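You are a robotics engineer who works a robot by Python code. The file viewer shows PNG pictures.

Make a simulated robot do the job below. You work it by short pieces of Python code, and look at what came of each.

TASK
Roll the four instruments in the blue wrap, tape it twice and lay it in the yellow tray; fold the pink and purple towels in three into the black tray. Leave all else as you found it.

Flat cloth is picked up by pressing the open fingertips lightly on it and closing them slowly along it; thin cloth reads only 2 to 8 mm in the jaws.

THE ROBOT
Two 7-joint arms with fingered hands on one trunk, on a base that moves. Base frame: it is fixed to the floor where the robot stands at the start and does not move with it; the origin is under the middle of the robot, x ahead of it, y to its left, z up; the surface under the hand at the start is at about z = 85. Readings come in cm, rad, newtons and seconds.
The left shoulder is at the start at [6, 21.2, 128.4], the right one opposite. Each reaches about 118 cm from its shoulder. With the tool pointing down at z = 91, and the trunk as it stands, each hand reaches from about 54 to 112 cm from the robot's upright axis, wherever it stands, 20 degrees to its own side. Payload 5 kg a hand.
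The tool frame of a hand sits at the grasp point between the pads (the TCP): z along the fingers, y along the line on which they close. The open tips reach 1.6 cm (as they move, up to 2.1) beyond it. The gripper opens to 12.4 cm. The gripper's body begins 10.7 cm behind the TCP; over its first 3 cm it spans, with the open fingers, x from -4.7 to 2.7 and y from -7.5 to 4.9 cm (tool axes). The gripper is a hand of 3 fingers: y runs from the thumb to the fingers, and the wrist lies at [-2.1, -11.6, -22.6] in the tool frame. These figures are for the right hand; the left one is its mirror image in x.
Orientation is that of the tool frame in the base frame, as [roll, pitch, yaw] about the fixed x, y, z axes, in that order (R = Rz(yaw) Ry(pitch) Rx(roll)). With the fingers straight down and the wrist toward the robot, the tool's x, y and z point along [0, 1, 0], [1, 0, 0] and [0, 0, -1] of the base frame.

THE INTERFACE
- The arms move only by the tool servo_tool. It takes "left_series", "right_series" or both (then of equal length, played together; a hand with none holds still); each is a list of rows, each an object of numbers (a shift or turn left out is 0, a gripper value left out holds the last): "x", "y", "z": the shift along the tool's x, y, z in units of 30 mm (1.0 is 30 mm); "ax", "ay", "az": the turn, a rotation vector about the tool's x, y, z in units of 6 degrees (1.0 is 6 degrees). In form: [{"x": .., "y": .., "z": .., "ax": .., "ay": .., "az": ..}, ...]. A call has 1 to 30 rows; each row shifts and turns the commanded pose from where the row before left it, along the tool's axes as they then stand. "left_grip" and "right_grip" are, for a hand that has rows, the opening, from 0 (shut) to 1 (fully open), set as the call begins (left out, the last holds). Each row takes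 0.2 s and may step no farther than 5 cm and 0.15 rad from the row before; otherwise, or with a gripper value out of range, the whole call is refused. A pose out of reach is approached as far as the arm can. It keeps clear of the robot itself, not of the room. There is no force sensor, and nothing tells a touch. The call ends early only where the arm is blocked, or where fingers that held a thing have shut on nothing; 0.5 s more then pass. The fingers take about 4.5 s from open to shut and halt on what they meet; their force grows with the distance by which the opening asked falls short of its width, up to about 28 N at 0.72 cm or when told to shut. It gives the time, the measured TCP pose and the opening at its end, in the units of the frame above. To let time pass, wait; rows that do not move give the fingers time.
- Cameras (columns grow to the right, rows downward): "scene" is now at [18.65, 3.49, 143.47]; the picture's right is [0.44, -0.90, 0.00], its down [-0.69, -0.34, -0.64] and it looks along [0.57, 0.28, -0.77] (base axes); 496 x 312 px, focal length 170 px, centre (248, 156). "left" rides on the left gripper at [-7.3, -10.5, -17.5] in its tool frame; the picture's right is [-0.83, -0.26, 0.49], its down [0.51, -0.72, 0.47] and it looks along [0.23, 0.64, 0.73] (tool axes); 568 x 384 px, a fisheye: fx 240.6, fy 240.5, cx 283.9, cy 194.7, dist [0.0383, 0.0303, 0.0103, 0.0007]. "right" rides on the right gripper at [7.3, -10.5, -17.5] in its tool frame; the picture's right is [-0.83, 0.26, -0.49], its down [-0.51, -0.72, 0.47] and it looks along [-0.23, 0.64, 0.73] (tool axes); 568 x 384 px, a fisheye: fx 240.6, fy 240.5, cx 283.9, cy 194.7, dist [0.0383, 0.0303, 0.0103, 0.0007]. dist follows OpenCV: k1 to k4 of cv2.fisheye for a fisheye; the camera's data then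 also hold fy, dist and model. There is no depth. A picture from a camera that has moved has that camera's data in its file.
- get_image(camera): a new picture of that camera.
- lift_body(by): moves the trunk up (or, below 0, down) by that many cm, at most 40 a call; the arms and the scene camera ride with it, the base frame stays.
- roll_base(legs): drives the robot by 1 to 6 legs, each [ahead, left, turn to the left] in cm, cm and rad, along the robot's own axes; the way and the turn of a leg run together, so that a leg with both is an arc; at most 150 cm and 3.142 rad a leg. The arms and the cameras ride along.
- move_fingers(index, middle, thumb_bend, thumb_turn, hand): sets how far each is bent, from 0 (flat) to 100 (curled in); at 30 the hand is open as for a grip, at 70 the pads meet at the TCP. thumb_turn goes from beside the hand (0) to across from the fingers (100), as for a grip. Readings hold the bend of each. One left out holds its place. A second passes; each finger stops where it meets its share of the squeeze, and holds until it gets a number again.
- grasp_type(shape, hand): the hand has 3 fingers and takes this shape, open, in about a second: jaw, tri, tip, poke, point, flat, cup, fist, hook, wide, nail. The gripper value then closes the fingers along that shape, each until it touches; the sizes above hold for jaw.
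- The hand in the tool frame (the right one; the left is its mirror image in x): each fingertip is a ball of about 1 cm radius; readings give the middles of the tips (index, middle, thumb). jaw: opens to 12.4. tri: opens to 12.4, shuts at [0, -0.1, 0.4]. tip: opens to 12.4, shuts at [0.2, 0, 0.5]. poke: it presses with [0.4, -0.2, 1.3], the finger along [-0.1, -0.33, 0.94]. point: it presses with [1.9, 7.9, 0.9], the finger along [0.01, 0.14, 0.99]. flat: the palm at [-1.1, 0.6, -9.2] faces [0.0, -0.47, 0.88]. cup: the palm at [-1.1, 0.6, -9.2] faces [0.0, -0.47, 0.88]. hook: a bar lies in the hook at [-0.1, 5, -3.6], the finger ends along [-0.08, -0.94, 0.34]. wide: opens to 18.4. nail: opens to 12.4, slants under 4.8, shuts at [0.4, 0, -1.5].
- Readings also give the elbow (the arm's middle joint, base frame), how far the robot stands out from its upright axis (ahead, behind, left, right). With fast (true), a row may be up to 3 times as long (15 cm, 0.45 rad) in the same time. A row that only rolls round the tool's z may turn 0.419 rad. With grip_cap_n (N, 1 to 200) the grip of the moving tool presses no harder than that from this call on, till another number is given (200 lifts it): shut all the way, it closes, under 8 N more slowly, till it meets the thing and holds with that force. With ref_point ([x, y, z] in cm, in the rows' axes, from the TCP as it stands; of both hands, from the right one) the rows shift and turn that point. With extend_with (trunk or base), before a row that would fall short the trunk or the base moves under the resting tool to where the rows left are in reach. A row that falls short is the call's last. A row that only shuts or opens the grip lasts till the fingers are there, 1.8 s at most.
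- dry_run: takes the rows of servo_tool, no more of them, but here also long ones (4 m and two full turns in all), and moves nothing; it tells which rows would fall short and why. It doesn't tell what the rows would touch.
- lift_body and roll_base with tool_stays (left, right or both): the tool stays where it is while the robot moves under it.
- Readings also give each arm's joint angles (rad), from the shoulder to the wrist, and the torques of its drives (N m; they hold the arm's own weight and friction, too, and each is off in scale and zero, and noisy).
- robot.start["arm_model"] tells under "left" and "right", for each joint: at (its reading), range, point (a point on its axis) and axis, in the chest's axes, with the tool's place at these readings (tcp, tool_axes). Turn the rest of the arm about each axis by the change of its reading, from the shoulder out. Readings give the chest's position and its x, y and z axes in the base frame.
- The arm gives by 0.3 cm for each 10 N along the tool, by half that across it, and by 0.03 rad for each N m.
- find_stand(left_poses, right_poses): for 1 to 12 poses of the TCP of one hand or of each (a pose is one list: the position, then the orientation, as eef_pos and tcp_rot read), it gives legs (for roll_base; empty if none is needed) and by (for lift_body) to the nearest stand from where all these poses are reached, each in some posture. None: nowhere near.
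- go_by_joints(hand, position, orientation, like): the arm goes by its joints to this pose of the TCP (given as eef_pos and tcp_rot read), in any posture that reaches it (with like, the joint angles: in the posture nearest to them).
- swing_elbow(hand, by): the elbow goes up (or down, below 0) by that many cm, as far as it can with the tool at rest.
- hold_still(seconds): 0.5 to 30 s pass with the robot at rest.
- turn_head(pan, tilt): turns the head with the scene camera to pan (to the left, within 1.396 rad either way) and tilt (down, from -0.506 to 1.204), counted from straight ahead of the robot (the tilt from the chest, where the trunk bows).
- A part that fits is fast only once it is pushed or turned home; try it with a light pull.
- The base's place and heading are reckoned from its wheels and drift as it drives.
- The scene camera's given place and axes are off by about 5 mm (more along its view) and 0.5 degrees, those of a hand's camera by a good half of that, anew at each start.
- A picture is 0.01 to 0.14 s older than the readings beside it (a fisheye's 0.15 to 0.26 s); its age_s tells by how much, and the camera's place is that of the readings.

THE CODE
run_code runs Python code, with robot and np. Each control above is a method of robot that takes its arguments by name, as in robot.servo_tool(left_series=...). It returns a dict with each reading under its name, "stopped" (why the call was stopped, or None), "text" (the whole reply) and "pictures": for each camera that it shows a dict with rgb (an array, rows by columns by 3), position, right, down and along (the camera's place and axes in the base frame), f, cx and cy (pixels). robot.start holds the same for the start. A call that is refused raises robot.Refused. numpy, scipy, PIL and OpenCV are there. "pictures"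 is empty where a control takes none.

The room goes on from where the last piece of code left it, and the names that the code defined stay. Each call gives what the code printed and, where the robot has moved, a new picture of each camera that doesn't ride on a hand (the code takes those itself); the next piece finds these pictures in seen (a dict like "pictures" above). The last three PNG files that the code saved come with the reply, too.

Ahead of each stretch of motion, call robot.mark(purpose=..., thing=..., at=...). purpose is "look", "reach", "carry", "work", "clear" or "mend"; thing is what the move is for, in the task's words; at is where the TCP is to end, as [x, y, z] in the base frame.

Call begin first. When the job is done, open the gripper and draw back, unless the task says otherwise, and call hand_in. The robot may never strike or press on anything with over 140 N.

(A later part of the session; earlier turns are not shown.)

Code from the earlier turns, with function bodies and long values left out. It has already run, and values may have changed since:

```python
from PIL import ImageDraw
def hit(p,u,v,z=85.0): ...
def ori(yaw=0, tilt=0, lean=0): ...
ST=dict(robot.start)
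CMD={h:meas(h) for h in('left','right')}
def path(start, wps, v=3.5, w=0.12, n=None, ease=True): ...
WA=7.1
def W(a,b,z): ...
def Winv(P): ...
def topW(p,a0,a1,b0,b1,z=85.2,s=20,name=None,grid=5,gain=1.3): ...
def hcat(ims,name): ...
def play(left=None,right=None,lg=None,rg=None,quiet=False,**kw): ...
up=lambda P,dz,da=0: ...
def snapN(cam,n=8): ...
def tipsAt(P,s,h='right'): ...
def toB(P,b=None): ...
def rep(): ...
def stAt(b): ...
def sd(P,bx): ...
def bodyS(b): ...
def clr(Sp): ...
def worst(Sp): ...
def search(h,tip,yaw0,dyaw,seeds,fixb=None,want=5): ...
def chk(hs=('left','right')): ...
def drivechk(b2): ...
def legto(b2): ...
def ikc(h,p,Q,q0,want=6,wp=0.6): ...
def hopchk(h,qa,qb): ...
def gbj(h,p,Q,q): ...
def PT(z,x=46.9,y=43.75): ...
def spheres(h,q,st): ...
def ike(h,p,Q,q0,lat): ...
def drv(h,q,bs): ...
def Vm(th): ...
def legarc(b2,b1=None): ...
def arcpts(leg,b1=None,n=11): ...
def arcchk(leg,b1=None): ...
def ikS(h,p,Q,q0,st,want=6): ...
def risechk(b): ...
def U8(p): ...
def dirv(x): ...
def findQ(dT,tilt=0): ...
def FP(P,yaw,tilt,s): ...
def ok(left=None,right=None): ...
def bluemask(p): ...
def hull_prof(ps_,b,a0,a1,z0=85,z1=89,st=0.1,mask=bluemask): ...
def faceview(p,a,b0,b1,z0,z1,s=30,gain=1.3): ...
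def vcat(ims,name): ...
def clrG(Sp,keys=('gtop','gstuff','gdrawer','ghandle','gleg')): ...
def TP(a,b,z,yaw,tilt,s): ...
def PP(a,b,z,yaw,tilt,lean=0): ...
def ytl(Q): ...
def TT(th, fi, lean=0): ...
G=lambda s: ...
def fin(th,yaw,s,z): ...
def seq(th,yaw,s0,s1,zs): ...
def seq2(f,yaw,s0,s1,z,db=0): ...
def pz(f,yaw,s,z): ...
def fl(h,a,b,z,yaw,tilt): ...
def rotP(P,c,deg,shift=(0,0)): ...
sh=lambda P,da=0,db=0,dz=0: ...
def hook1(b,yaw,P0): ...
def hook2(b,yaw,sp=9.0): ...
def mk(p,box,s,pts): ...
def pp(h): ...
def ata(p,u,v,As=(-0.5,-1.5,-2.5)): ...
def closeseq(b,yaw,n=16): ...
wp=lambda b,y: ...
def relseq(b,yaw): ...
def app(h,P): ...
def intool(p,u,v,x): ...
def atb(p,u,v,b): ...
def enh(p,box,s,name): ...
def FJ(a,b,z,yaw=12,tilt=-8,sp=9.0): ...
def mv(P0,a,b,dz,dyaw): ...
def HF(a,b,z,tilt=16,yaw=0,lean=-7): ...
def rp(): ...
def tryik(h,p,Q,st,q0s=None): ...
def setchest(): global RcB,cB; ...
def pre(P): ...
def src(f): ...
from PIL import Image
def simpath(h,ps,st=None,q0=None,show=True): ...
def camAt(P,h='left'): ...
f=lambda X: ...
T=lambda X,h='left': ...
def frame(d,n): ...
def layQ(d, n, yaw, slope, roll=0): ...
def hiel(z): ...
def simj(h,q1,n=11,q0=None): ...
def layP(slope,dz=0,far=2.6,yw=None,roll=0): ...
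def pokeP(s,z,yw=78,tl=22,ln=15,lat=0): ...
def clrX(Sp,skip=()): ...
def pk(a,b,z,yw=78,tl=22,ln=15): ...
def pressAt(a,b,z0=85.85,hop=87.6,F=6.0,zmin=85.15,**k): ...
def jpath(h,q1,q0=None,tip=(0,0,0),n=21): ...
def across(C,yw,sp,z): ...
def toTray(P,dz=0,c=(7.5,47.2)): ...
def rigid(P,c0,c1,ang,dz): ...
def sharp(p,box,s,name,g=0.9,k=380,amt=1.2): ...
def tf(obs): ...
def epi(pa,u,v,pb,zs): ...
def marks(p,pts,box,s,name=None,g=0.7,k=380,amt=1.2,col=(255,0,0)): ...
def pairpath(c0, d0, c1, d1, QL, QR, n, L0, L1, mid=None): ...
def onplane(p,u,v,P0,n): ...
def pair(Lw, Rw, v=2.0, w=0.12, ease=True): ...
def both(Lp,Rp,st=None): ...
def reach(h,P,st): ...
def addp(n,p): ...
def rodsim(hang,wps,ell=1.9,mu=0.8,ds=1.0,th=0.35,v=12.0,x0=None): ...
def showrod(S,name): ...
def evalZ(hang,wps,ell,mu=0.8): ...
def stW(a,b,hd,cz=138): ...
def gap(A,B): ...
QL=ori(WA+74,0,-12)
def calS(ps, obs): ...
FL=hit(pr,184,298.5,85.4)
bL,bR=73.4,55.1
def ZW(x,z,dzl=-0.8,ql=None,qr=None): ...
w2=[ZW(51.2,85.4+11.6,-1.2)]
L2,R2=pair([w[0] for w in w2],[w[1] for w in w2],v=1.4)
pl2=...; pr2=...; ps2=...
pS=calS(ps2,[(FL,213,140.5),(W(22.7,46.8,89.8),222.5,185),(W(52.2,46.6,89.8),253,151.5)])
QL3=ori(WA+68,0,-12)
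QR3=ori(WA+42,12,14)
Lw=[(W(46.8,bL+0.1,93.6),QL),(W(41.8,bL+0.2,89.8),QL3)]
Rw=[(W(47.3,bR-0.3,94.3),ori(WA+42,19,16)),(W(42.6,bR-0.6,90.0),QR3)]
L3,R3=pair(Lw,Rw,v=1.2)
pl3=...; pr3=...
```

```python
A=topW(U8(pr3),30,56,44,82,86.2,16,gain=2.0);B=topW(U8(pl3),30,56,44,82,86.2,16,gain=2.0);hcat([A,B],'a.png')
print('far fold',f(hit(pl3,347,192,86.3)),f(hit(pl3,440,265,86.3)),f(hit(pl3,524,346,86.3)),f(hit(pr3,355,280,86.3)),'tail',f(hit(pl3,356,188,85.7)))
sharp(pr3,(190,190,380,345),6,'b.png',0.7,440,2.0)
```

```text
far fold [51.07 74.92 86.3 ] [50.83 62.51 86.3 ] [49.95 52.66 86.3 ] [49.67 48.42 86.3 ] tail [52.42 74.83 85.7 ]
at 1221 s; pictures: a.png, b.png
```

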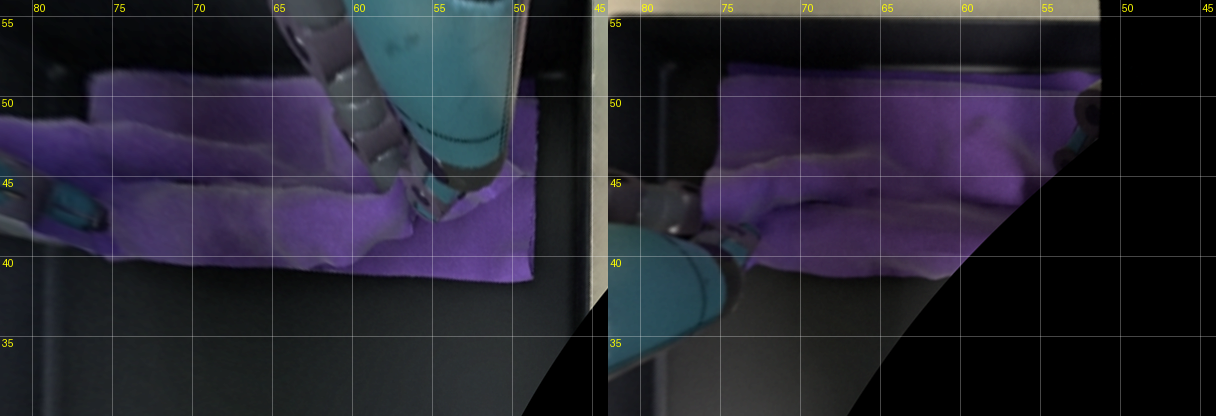

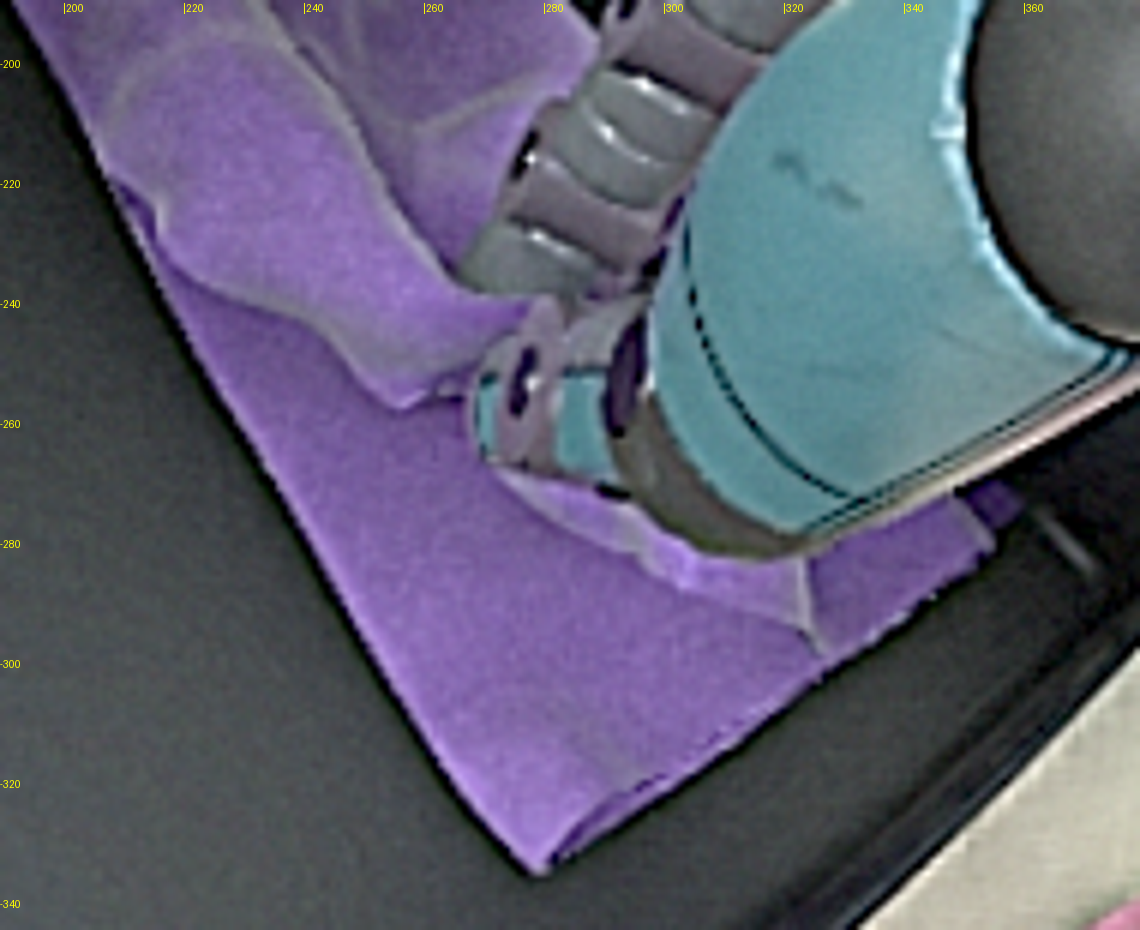

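```python
QR4=ori(WA+42,3,6)
PL4=(W(41.4,73.6,88.3),QL3);PR4=(W(42.3,54.2,88.0),QR4)
L4,R4=pair([PL4],[PR4],v=0.8)
yR=QR4[:,1].copy();yR[2]=0
Ro=[(PR4[0]-yR*min(2.3,0.27*max(0,i-0.5)),QR4) for i in range(1,11)]
Lo=[PL4]*10
robot.mark(purpose='clear',thing='purple towel',at=[float(x) for x in W(38,50,99)])
if ok(L4+Lo,R4+Ro):
    r=play(L4,R4,quiet=True)
    r=play(Lo,Ro,lg=G(4.6),rg=G(7.0))
    pr4=snapN('right',3);pl4=snapN('left',3)
    sharp(pr4,(150,100,400,350),4,'a.png',0.7,440,2.0);sharp(pl4,(200,150,540,384),3,'b.png',0.6,420)
```

```text
left t 1224.6 pos [82.5  72.5  88.38] err [-0.1   0.07  0.08] rot err [ 0.2 -0.   0.1] w 2.76 tips [[-0.89, 2.18, 0.52], [1.57, 2.31, 0.54], [0.01, -2.43, 0.31]] 
   q [1.265, 0.496, -1.379, 0.986, 0.658, -0.958, 1.435] tau [47.63, 4.48, 14.9, 2.82, -0.87, 0.5, 0.33] elbow [31.82, 50.52, 120.5] bend [62.0, 61.0, 61.0, 100.0]
right t 1224.6 pos [84.47 51.56 88.03] err [-0.09 -0.02  0.03] rot err [ 0.1 -0.   0. ] w 5.01 tips [[0.86, 3.41, 0.36], [-1.51, 3.35, 0.52], [-0.05, -3.57, 0.32]] 
   q [1.114, 0.29, -1.25, 1.278, 0.538, -0.977, 0.935] tau [50.57, -0.56, 17.0, 11.13, -0.91, 0.94, 0.18] elbow [78.2, -5.21, 113.32] bend [54.0, 54.0, 54.0, 100.0]
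at 1225 s; pictures: scene, a.png, b.png
```

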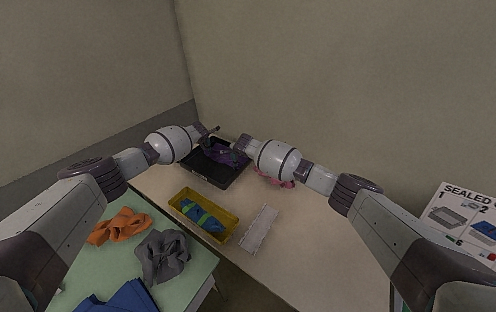

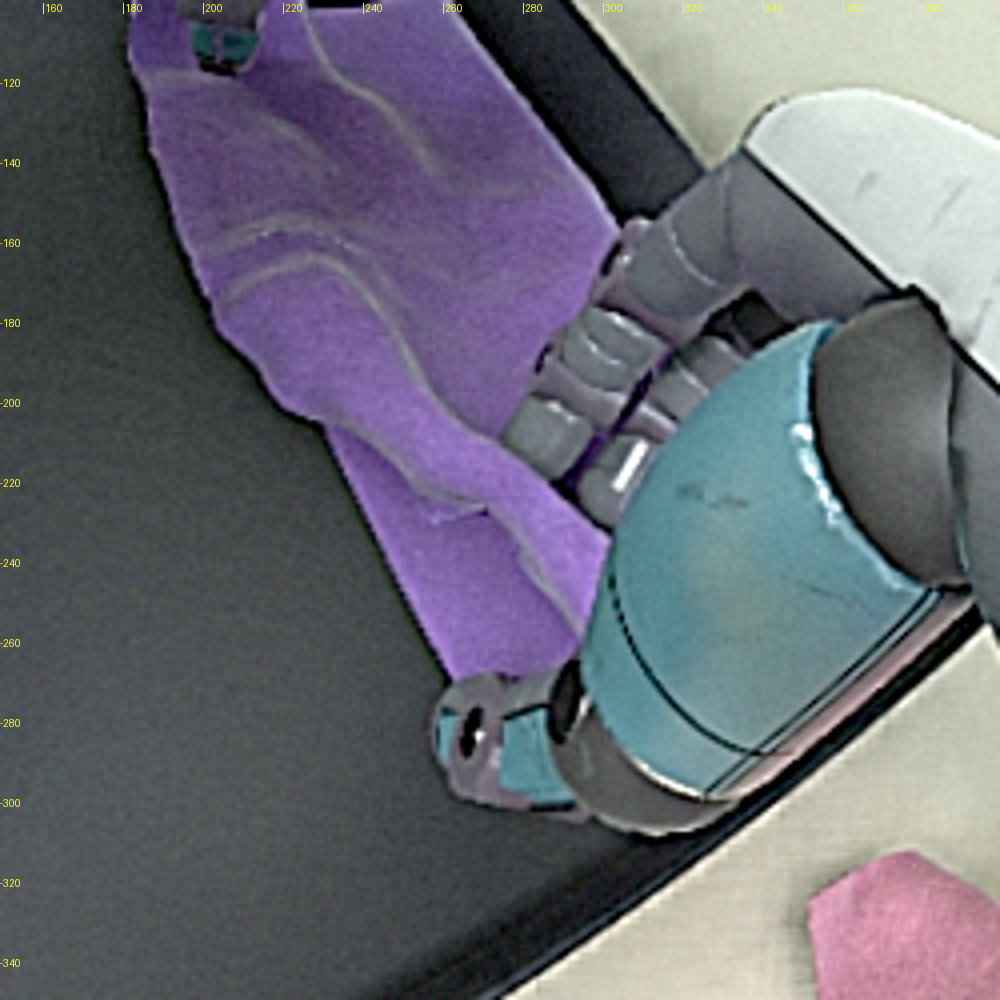

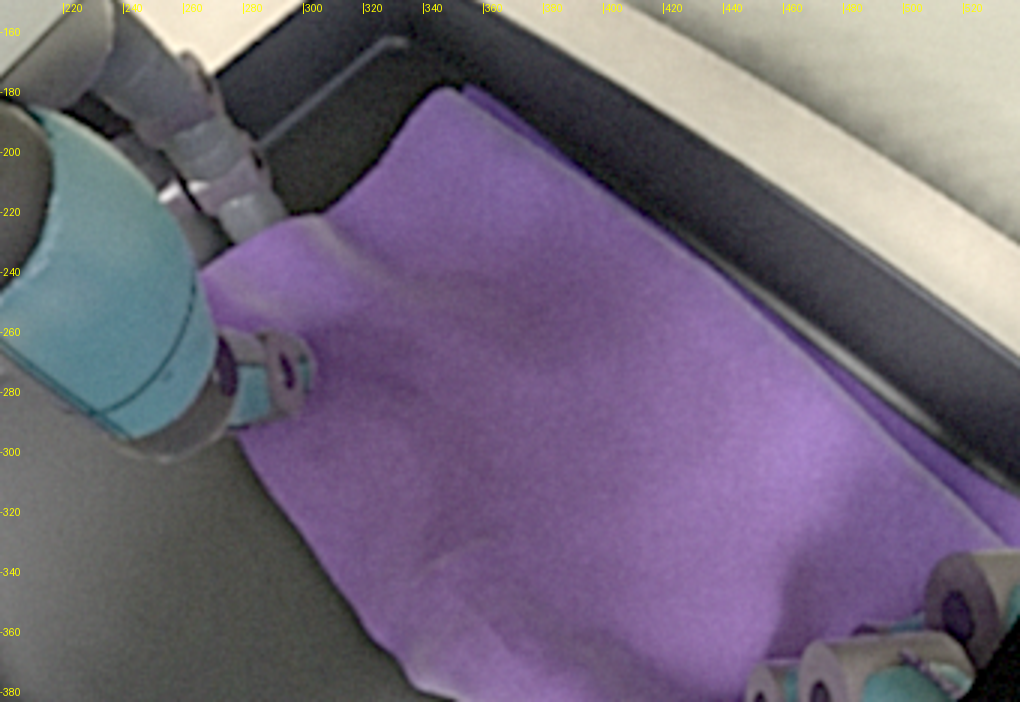

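```python
Lw=[(W(41.2,74.0,92),QL3),(W(37,74,100),ori(WA+55,0,-10))]
Rw=[sh(CMD['right'],0,0,4),(W(38,49,97),ori(WA+42,3,6))]
Lp,Rp=pair(Lw,Rw,v=1.8);both(Lp,Rp)
if ok(Lp,Rp):
    r=play(Lp,Rp)
    pr5=snapN('right',8);pl5=snapN('left',8)
    sharp(pr5,(150,140,350,330),6,'a.png',0.7,440,2.0);sharp(pl5,(260,170,568,384),4,'b.png',0.65,460,2.0)
    A=topW(U8(pr5),30,56,44,82,86.2,16,gain=2.0);B=topW(U8(pl5),30,56,44,82,86.2,16,gain=2.0);hcat([A,B],'c.png')
```

```text
left err [0. 0.] q [ 1.36  0.69 -1.36  1.26  0.83 -1.02  1.16] elbow [-18.  64. 126.] clr (-1.0, 'btray', 12) (-1.0, 'btray', 12)
right err [0. 0.] q [ 1.16  0.4  -1.22  1.54  0.58 -1.16  0.98] elbow [ 29.  -7. 116.] clr (-1.2, 'btray', 12) (-1.2, 'btray', 12)
between hands 6.0 rows 9
left t 1227.0 pos [ 78.08  72.34 100.1 ] err [-0.11  0.1   0.1 ] rot err [ 0.3 -0.1  0.1] w 2.7 tips [[-0.89, 2.18, 0.52], [1.63, 2.24, 0.53], [0.01, -2.43, 0.31]] 
   q [1.356, 0.691, -1.344, 1.264, 0.824, -1.026, 1.162] tau [44.9, 5.05, 17.27, 3.09, -0.54, 0.63, 0.2] elbow [24.41, 54.83, 125.81] bend [62.0, 62.0, 61.0, 100.0]
right t 1227.0 pos [82.48 47.57 97.03] err [-0.01 -0.03  0.03] rot err [0.1 0.  0. ] w 5.01 tips [[0.86, 3.41, 0.36], [-1.51, 3.35, 0.52], [-0.05, -3.57, 0.32]] 
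   q [1.155, 0.398, -1.213, 1.541, 0.579, -1.159, 0.981] tau [48.7, -0.3, 18.98, 10.98, -1.2, 0.67, 0.04] elbow [81.29, -9.1, 115.79] bend [54.0, 54.0, 54.0, 100.0]
at 1227 s; pictures: scene, a.png, b.png, c.png
```

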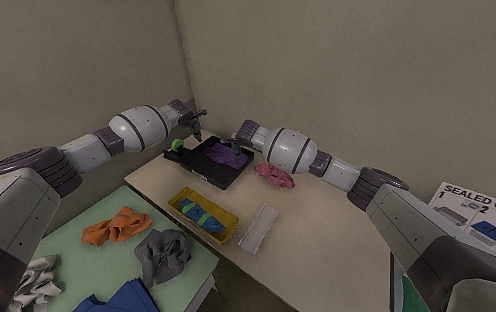

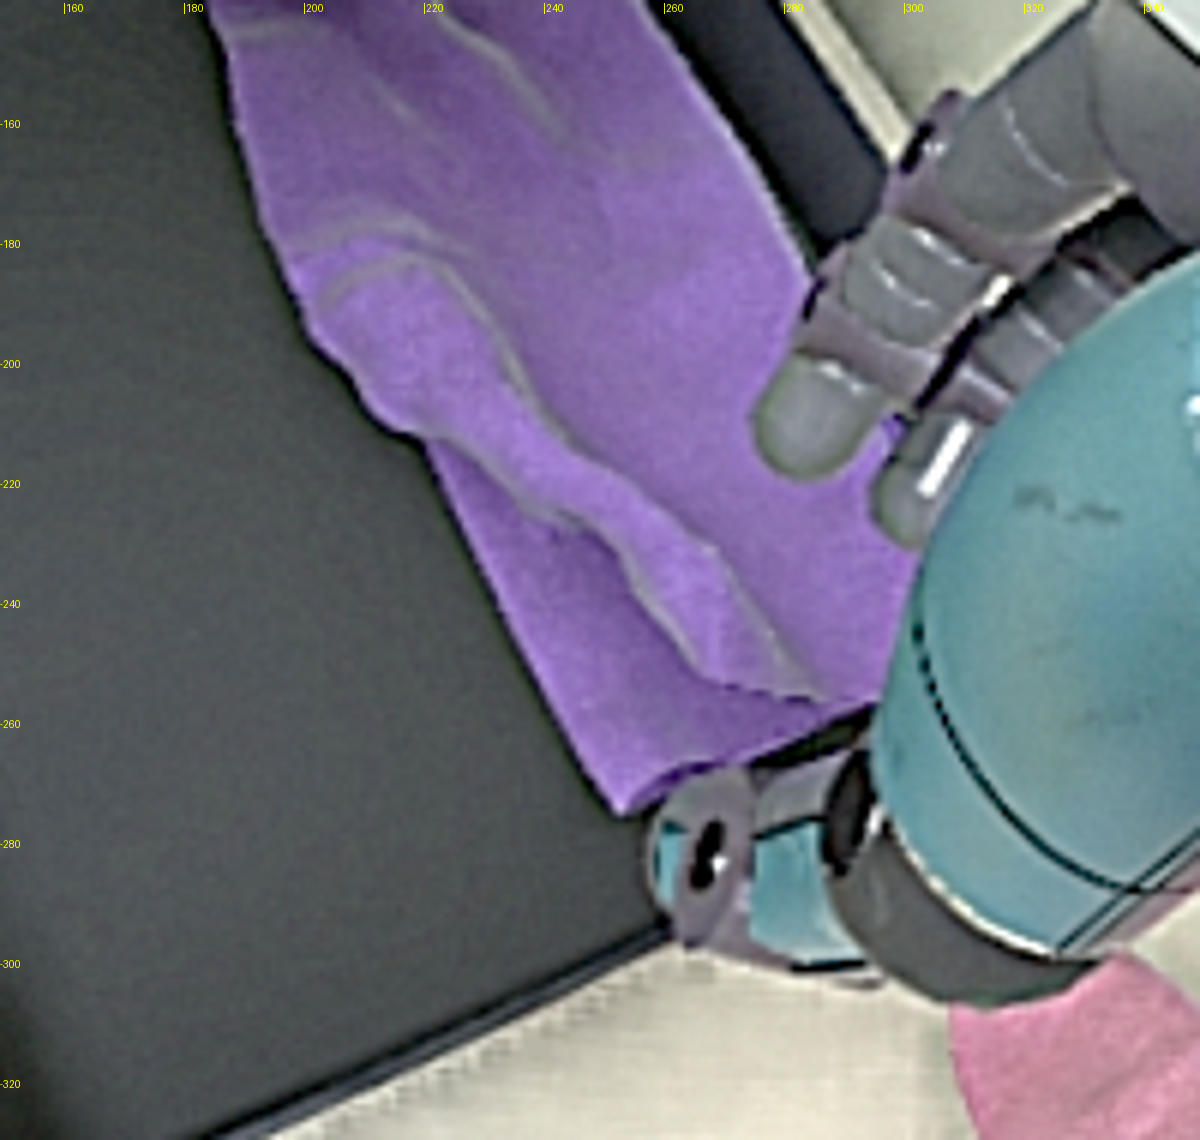

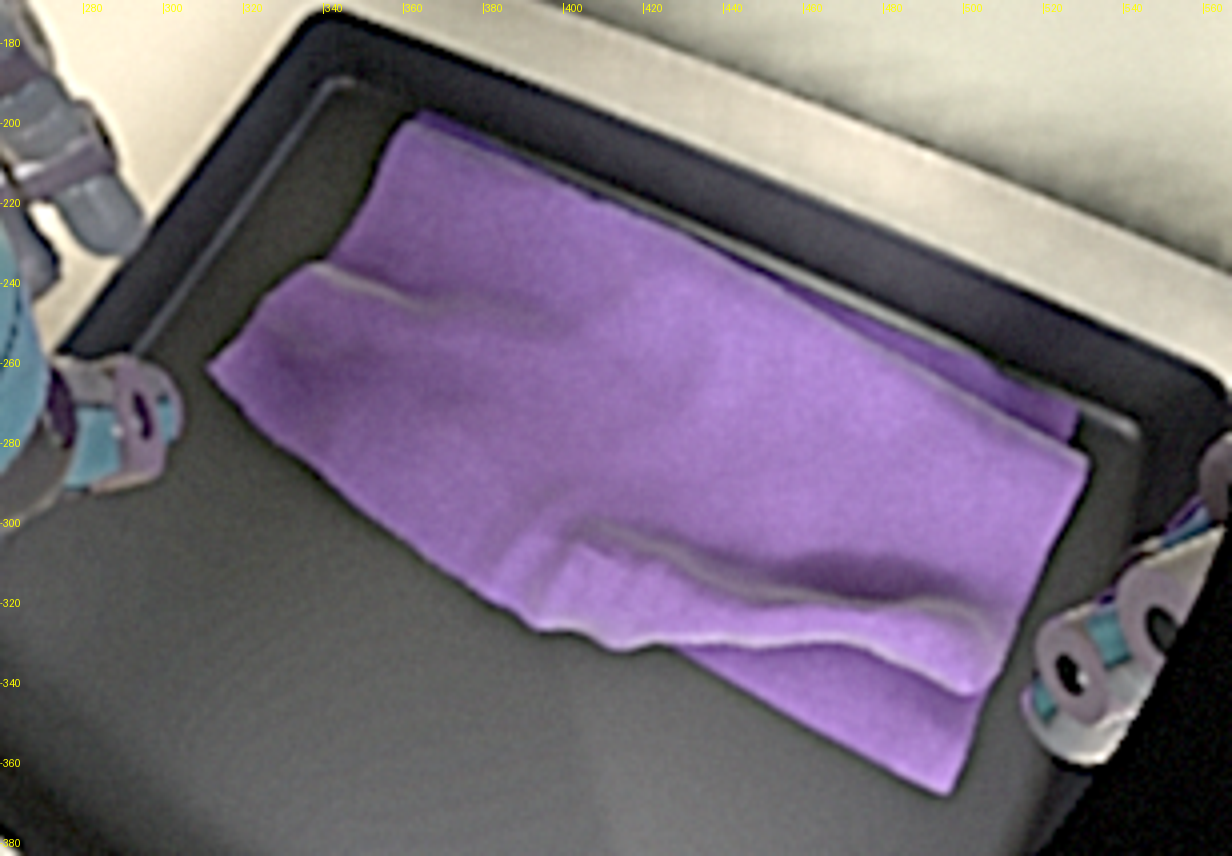

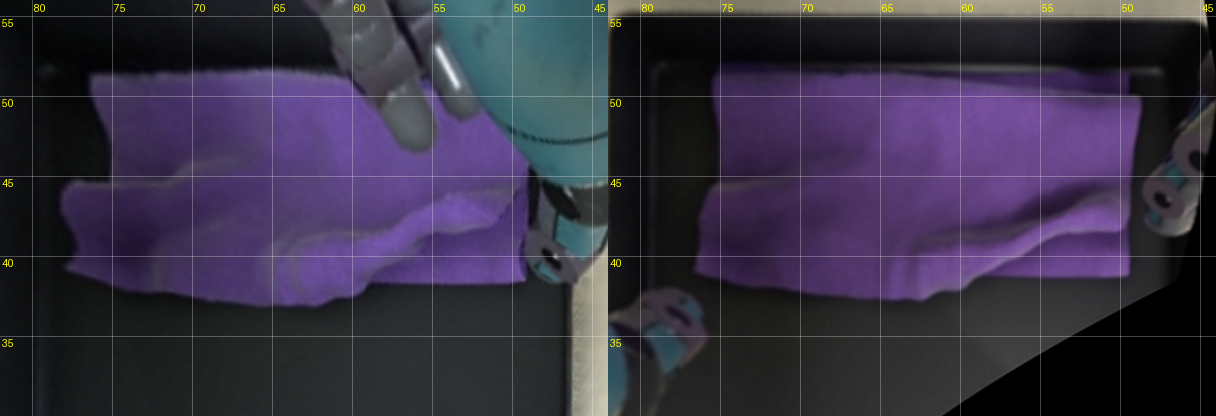

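```python
def sectlines(p,poly,b0):
    # where the contour's viewing surface cuts the plane b=b0: a line in (a,z)
    out=[]
    for z in(85.5,89.5):
        P=np.array([Winv(hit(p,u,v,z)) for u,v in poly]);o=np.argsort(P[:,1]);out.append((np.interp(b0,P[o,1],P[o,0]),z))
    return out
C_=dict(pr5far=(pr5,[(222,183),(232,196),(243,214),(255,221),(268,231),(280,248),(287,255)]),pr5near=(pr5,[(213,210),(222,212),(238,225),(250,228),(259,243),(268,253)]),
 pl5far=(pl5,[(404,301),(425,307),(445,316),(470,320),(495,319),(505,324)]),pl5near=(pl5,[(413,332),(428,330),(450,330),(470,329),(485,335),(500,343)]),
 pr4far=(pr4,[(235,165),(248,183),(258,202),(275,211),(300,234)]),pr4near=(pr4,[(217,197),(232,205),(254,223),(270,226),(282,243),(293,256)]))
I=Image.new('RGB',(1200,420),'white');D=ImageDraw.Draw(I)
for j,b0 in enumerate((58,55,52)):
    X=lambda a,z:(j*400+(a-37)*40,400-(z-85)*40)
    for a in range(37,47):D.line([X(a,85),X(a,92)],fill=(225,225,225));D.text(X(a,85),str(a),fill=0)
    for z in range(85,92):D.line([X(37,z),X(46.5,z)],fill=(225,225,225));D.text(X(37,z+.25),str(z),fill=0)
    D.text(X(40,93),'b=%d'%b0,fill=0)
    for (k,(p,poly)),c in zip(C_.items(),['red','red','blue','blue','green','green']):
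        s=sectlines(p,poly,b0);D.line([X(*s[0]),X(*s[1])],fill=c,width=2)
I.save('a.png');print([f(p['position']) for p in(pr5,pl5,pr4)])
sharp(pl5,(380,275,545,380),8,'b.png',0.9,420,2.5)
```

```text
[array([ 25.76,  45.4 , 114.65]), array([ 34.27,  63.03, 118.5 ]), array([ 28.25,  49.11, 105.65])]
at 1227 s; pictures: a.png, b.png
```

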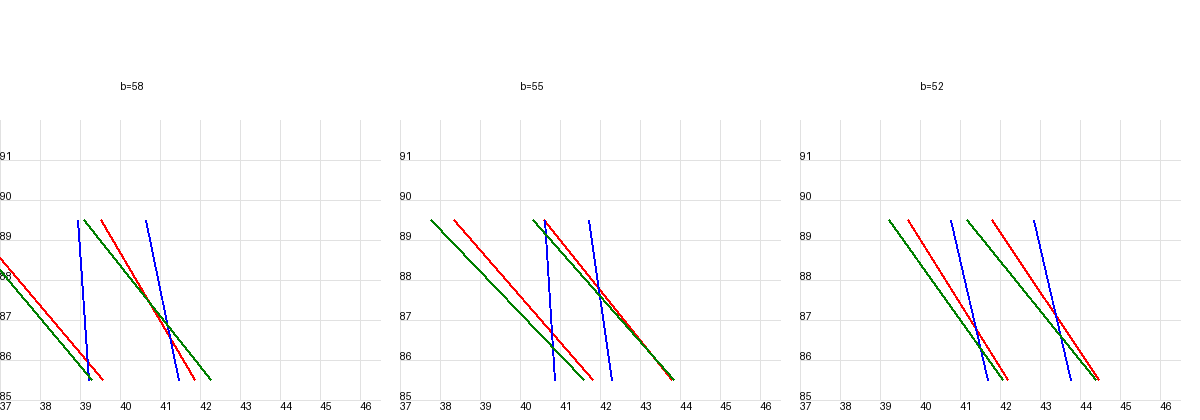

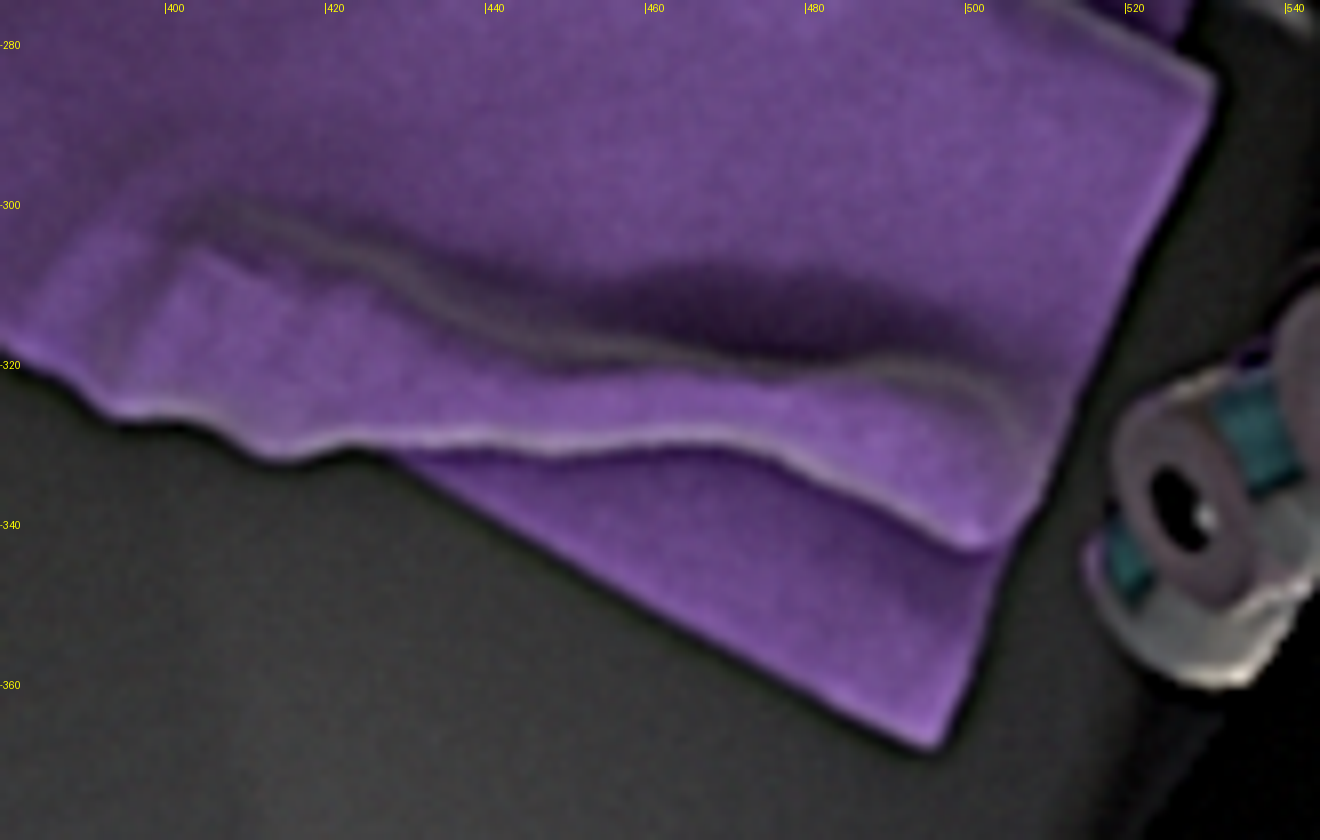

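```python
PT_=TT((39.85,52.9,87.3),fin((39.85,52.9),15,4.5,87.38));print(f(PT_[0]),ytl(PT_[1]),tipsAt(PT_,4.5))
Rp=path(CMD['right'],[up(PT_,4.5),up(PT_,1.5),PT_],v=1.5);both(None,Rp)
robot.mark(purpose='mend',thing='purple towel',at=[float(x) for x in PT_[0]])
s0=dict(ST)
if ok(None,Rp):
    r=play(None,Rp,rg=G(4.5));rp()
    pr6=snapN('right',4);pl6=snapN('left',4)
    sharp(pr6,(190,170,360,320),6,'a.png',0.7,440,2.0);sharp(pl6,(380,255,560,384),6,'b.png',0.7,440,2.0)
```

```text
[42.01 53.48 87.79] (np.float64(15.0), np.float64(2.3), np.float64(0.0)) [[43.87 54.81 87.4 ]
 [44.61 52.52 87.38]
 [39.75 52.87 87.33]]
right err [0. 0.] q [ 1.14  0.13 -1.26  1.13  0.33 -1.32  1.33] elbow [ 24.   5. 114.] clr (-2.2, 'btray', 12) (-2.2, 'btray', 12)
between hands 5.1 rows 11
right t 1229.7 pos [85.84 52.51 87.84] err [-0.02 -0.05  0.05] rot err [-0.1 -0.1 -0. ] w 2.26 tips [[0.82, 2.14, 0.52], [-1.42, 2.19, 0.49], [-0.02, -2.33, 0.44]] 
   q [1.147, 0.133, -1.269, 1.131, 0.328, -1.323, 1.335] tau [49.59, -3.05, 15.27, 11.56, -1.99, 0.38, 0.4] elbow [74.6, 1.6, 113.9] bend [62.0, 62.0, 63.0, 100.0]
[[0.82, 2.14, 0.52], [-1.42, 2.19, 0.49], [-0.02, -2.33, 0.44]] [array([43.85, 54.78, 87.41]), array([44.48, 52.63, 87.44]), array([39.75, 52.81, 87.31])] [-1.6 -0.2 -0.7] [-0.02 -0.05  0.05] [ 0.89 -2.75 -3.71  0.58 -0.79 -0.29  0.36]
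at 1230 s; pictures: scene, a.png, b.png
```

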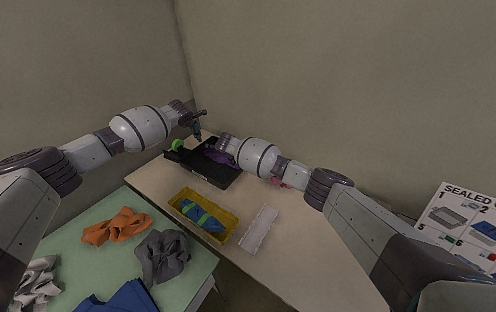

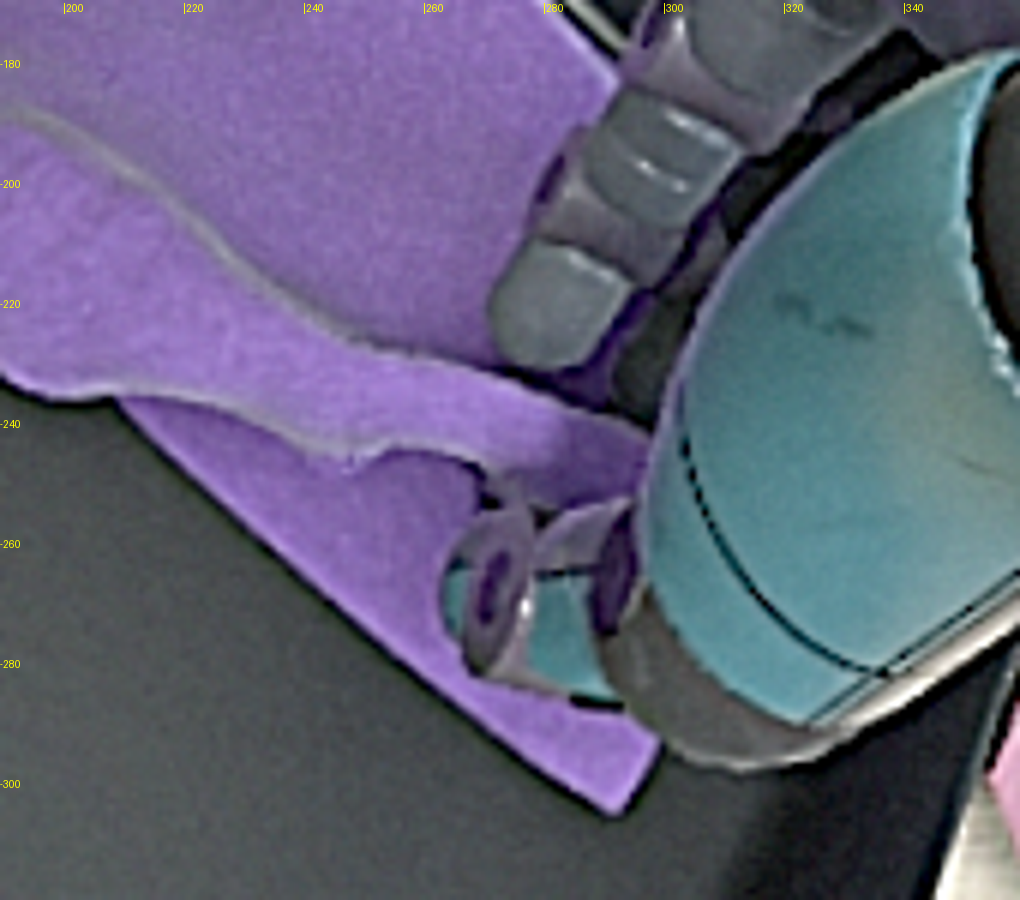

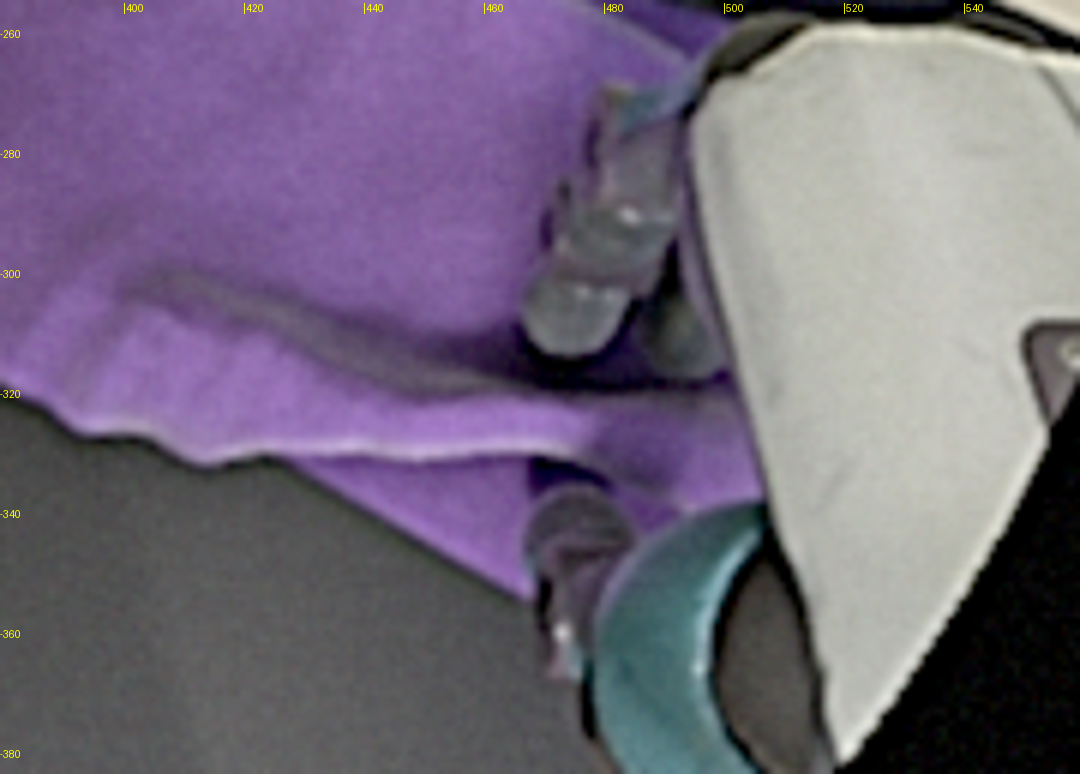

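```python
P2=up(PT_,-0.25)
r=play(None,[P2]*8,rg=0.0,grip_cap_n=24);rp()
pr6=snapN('right',4);pl6=snapN('left',4)
sharp(pr6,(190,170,360,320),6,'a.png',0.7,440,2.0);sharp(pl6,(380,255,560,384),6,'b.png',0.7,440,2.0)
```

```text
right t 1231.3 pos [85.82 52.49 87.65] err [-0.04 -0.07  0.11] rot err [ 0. -0. -0.] w 0.0 tips [[0.75, 0.61, 0.64], [-1.49, 0.52, 0.48], [-0.1, -1.27, 0.55]] 
   q [1.145, 0.133, -1.269, 1.129, 0.326, -1.319, 1.337] tau [51.4, -4.19, 14.59, 12.16, -1.7, 0.2, 0.37] elbow [74.6, 1.6, 113.9] bend [69.0, 71.0, 70.0, 100.0]
[[0.75, 0.61, 0.64], [-1.49, 0.52, 0.48], [-0.1, -1.27, 0.55]] [array([42.37, 54.3 , 87.04]), array([42.86, 52.11, 87.19]), array([40.77, 52.99, 87.05])] [ 0.4  1.4 -2.7] [-0.04 -0.07  0.11] [ 2.7  -3.89 -4.39  1.18 -0.5  -0.47  0.33]
at 1232 s; pictures: scene, a.png, b.png
```

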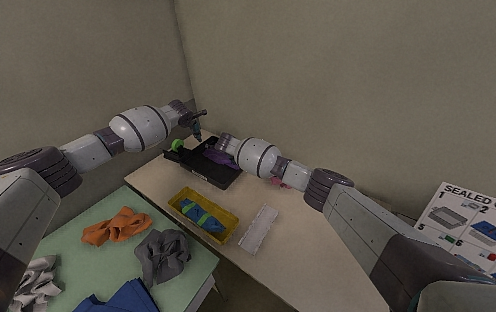

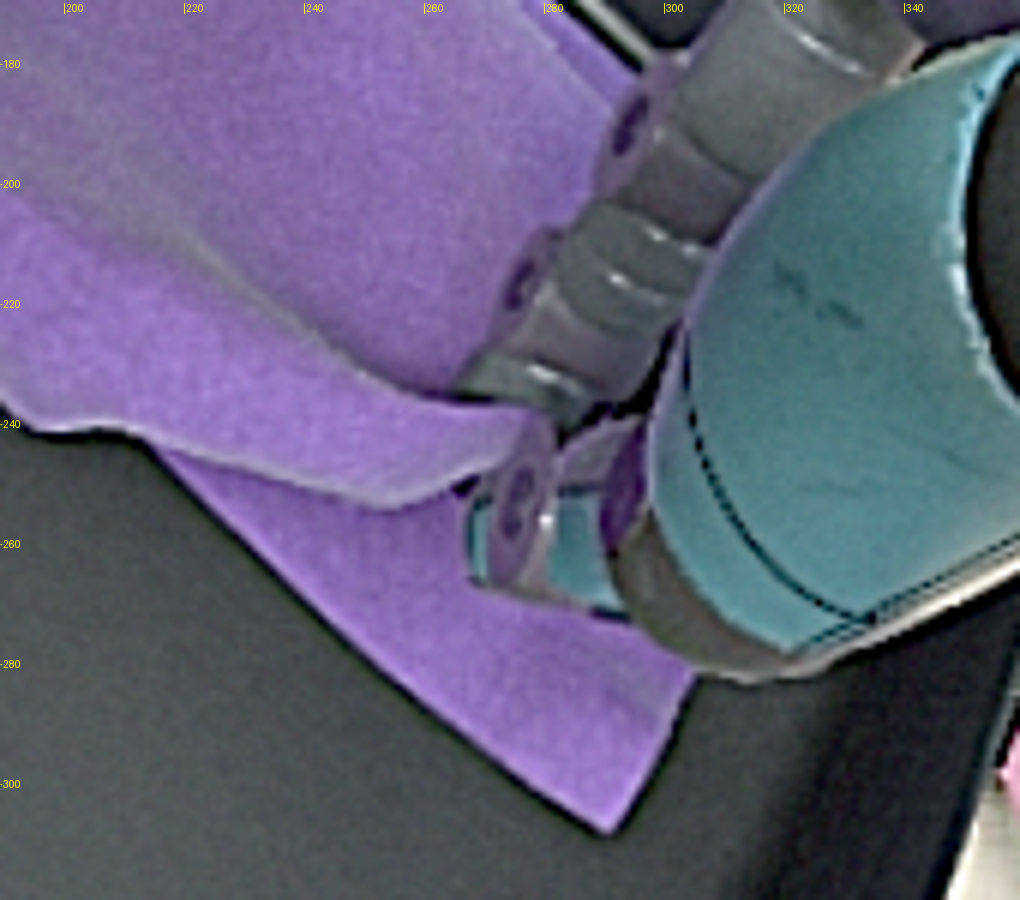

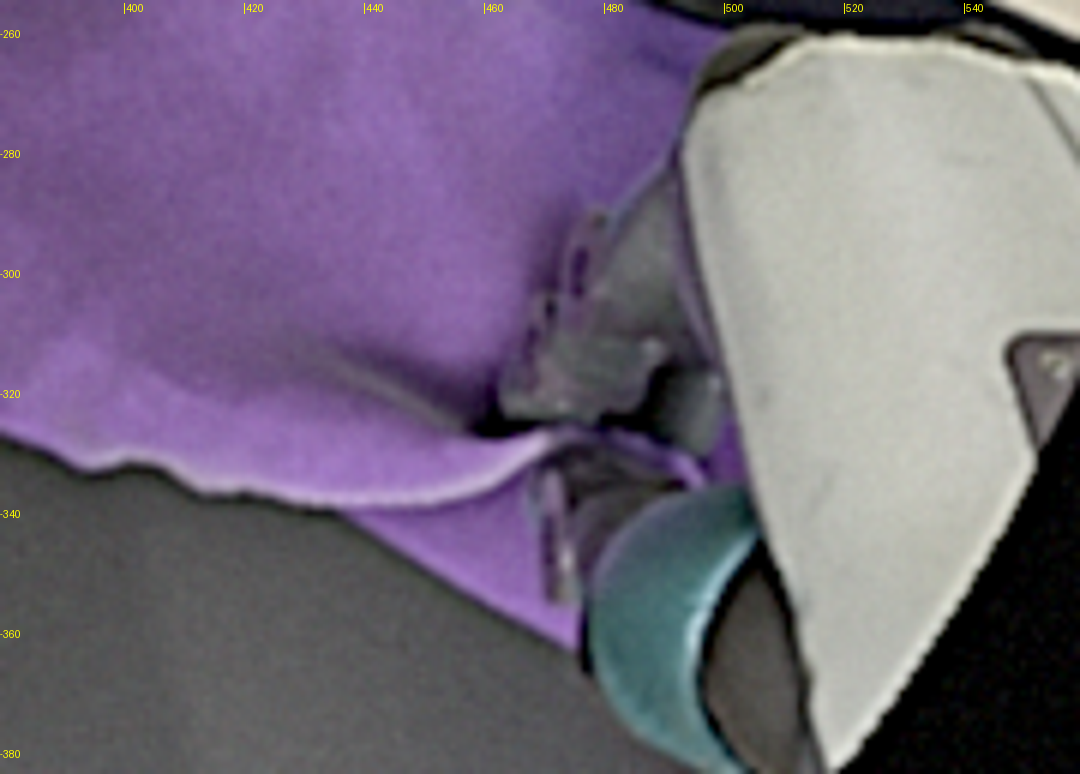

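```python
Pu=(W(42.6,53.3,92.3),ori(WA+18,-28,0))
Rp=path(CMD['right'],[(W(42.3,53.4,90),ori(WA+16,-8,0)),Pu],v=1.0,w=0.09);both(None,Rp)
if ok(None,Rp):
    r=play(None,Rp)
    pr7=snapN('right',4);pl7=snapN('left',4);ps7=snapN('scene',8)
    sharp(pr7,(140,150,360,350),5,'a.png',0.7,440,2.0);sharp(pl7,(360,235,568,384),6,'b.png',0.7,440,2.0);sharp(ps7,(195,125,265,180),14,'c.png',0.55,420)
```

```text
right err [0. 0.] q [ 1.29 -0.03 -1.06  0.65  0.81 -1.44  0.84] elbow [ 23.  12. 121.] clr (-2.0, 'btray', 12) (-2.0, 'btray', 12)
between hands 1.6 rows 9
right t 1234.1 pos [86.38 52.42 92.34] err [-0.1  -0.05  0.04] rot err [0.3 0.1 0.1] w 0.0 tips [[1.01, 0.45, 0.42], [-1.52, 0.38, 0.59], [-0.12, -1.24, 0.48]] 
   q [1.286, -0.021, -1.047, 0.67, 0.798, -1.443, 0.846] tau [56.73, -3.0, 9.19, 12.3, -0.42, 0.4, 0.27] elbow [72.51, 8.99, 120.7] bend [70.0, 71.0, 70.0, 100.0]
at 1234 s; pictures: scene, a.png, b.png, c.png
```

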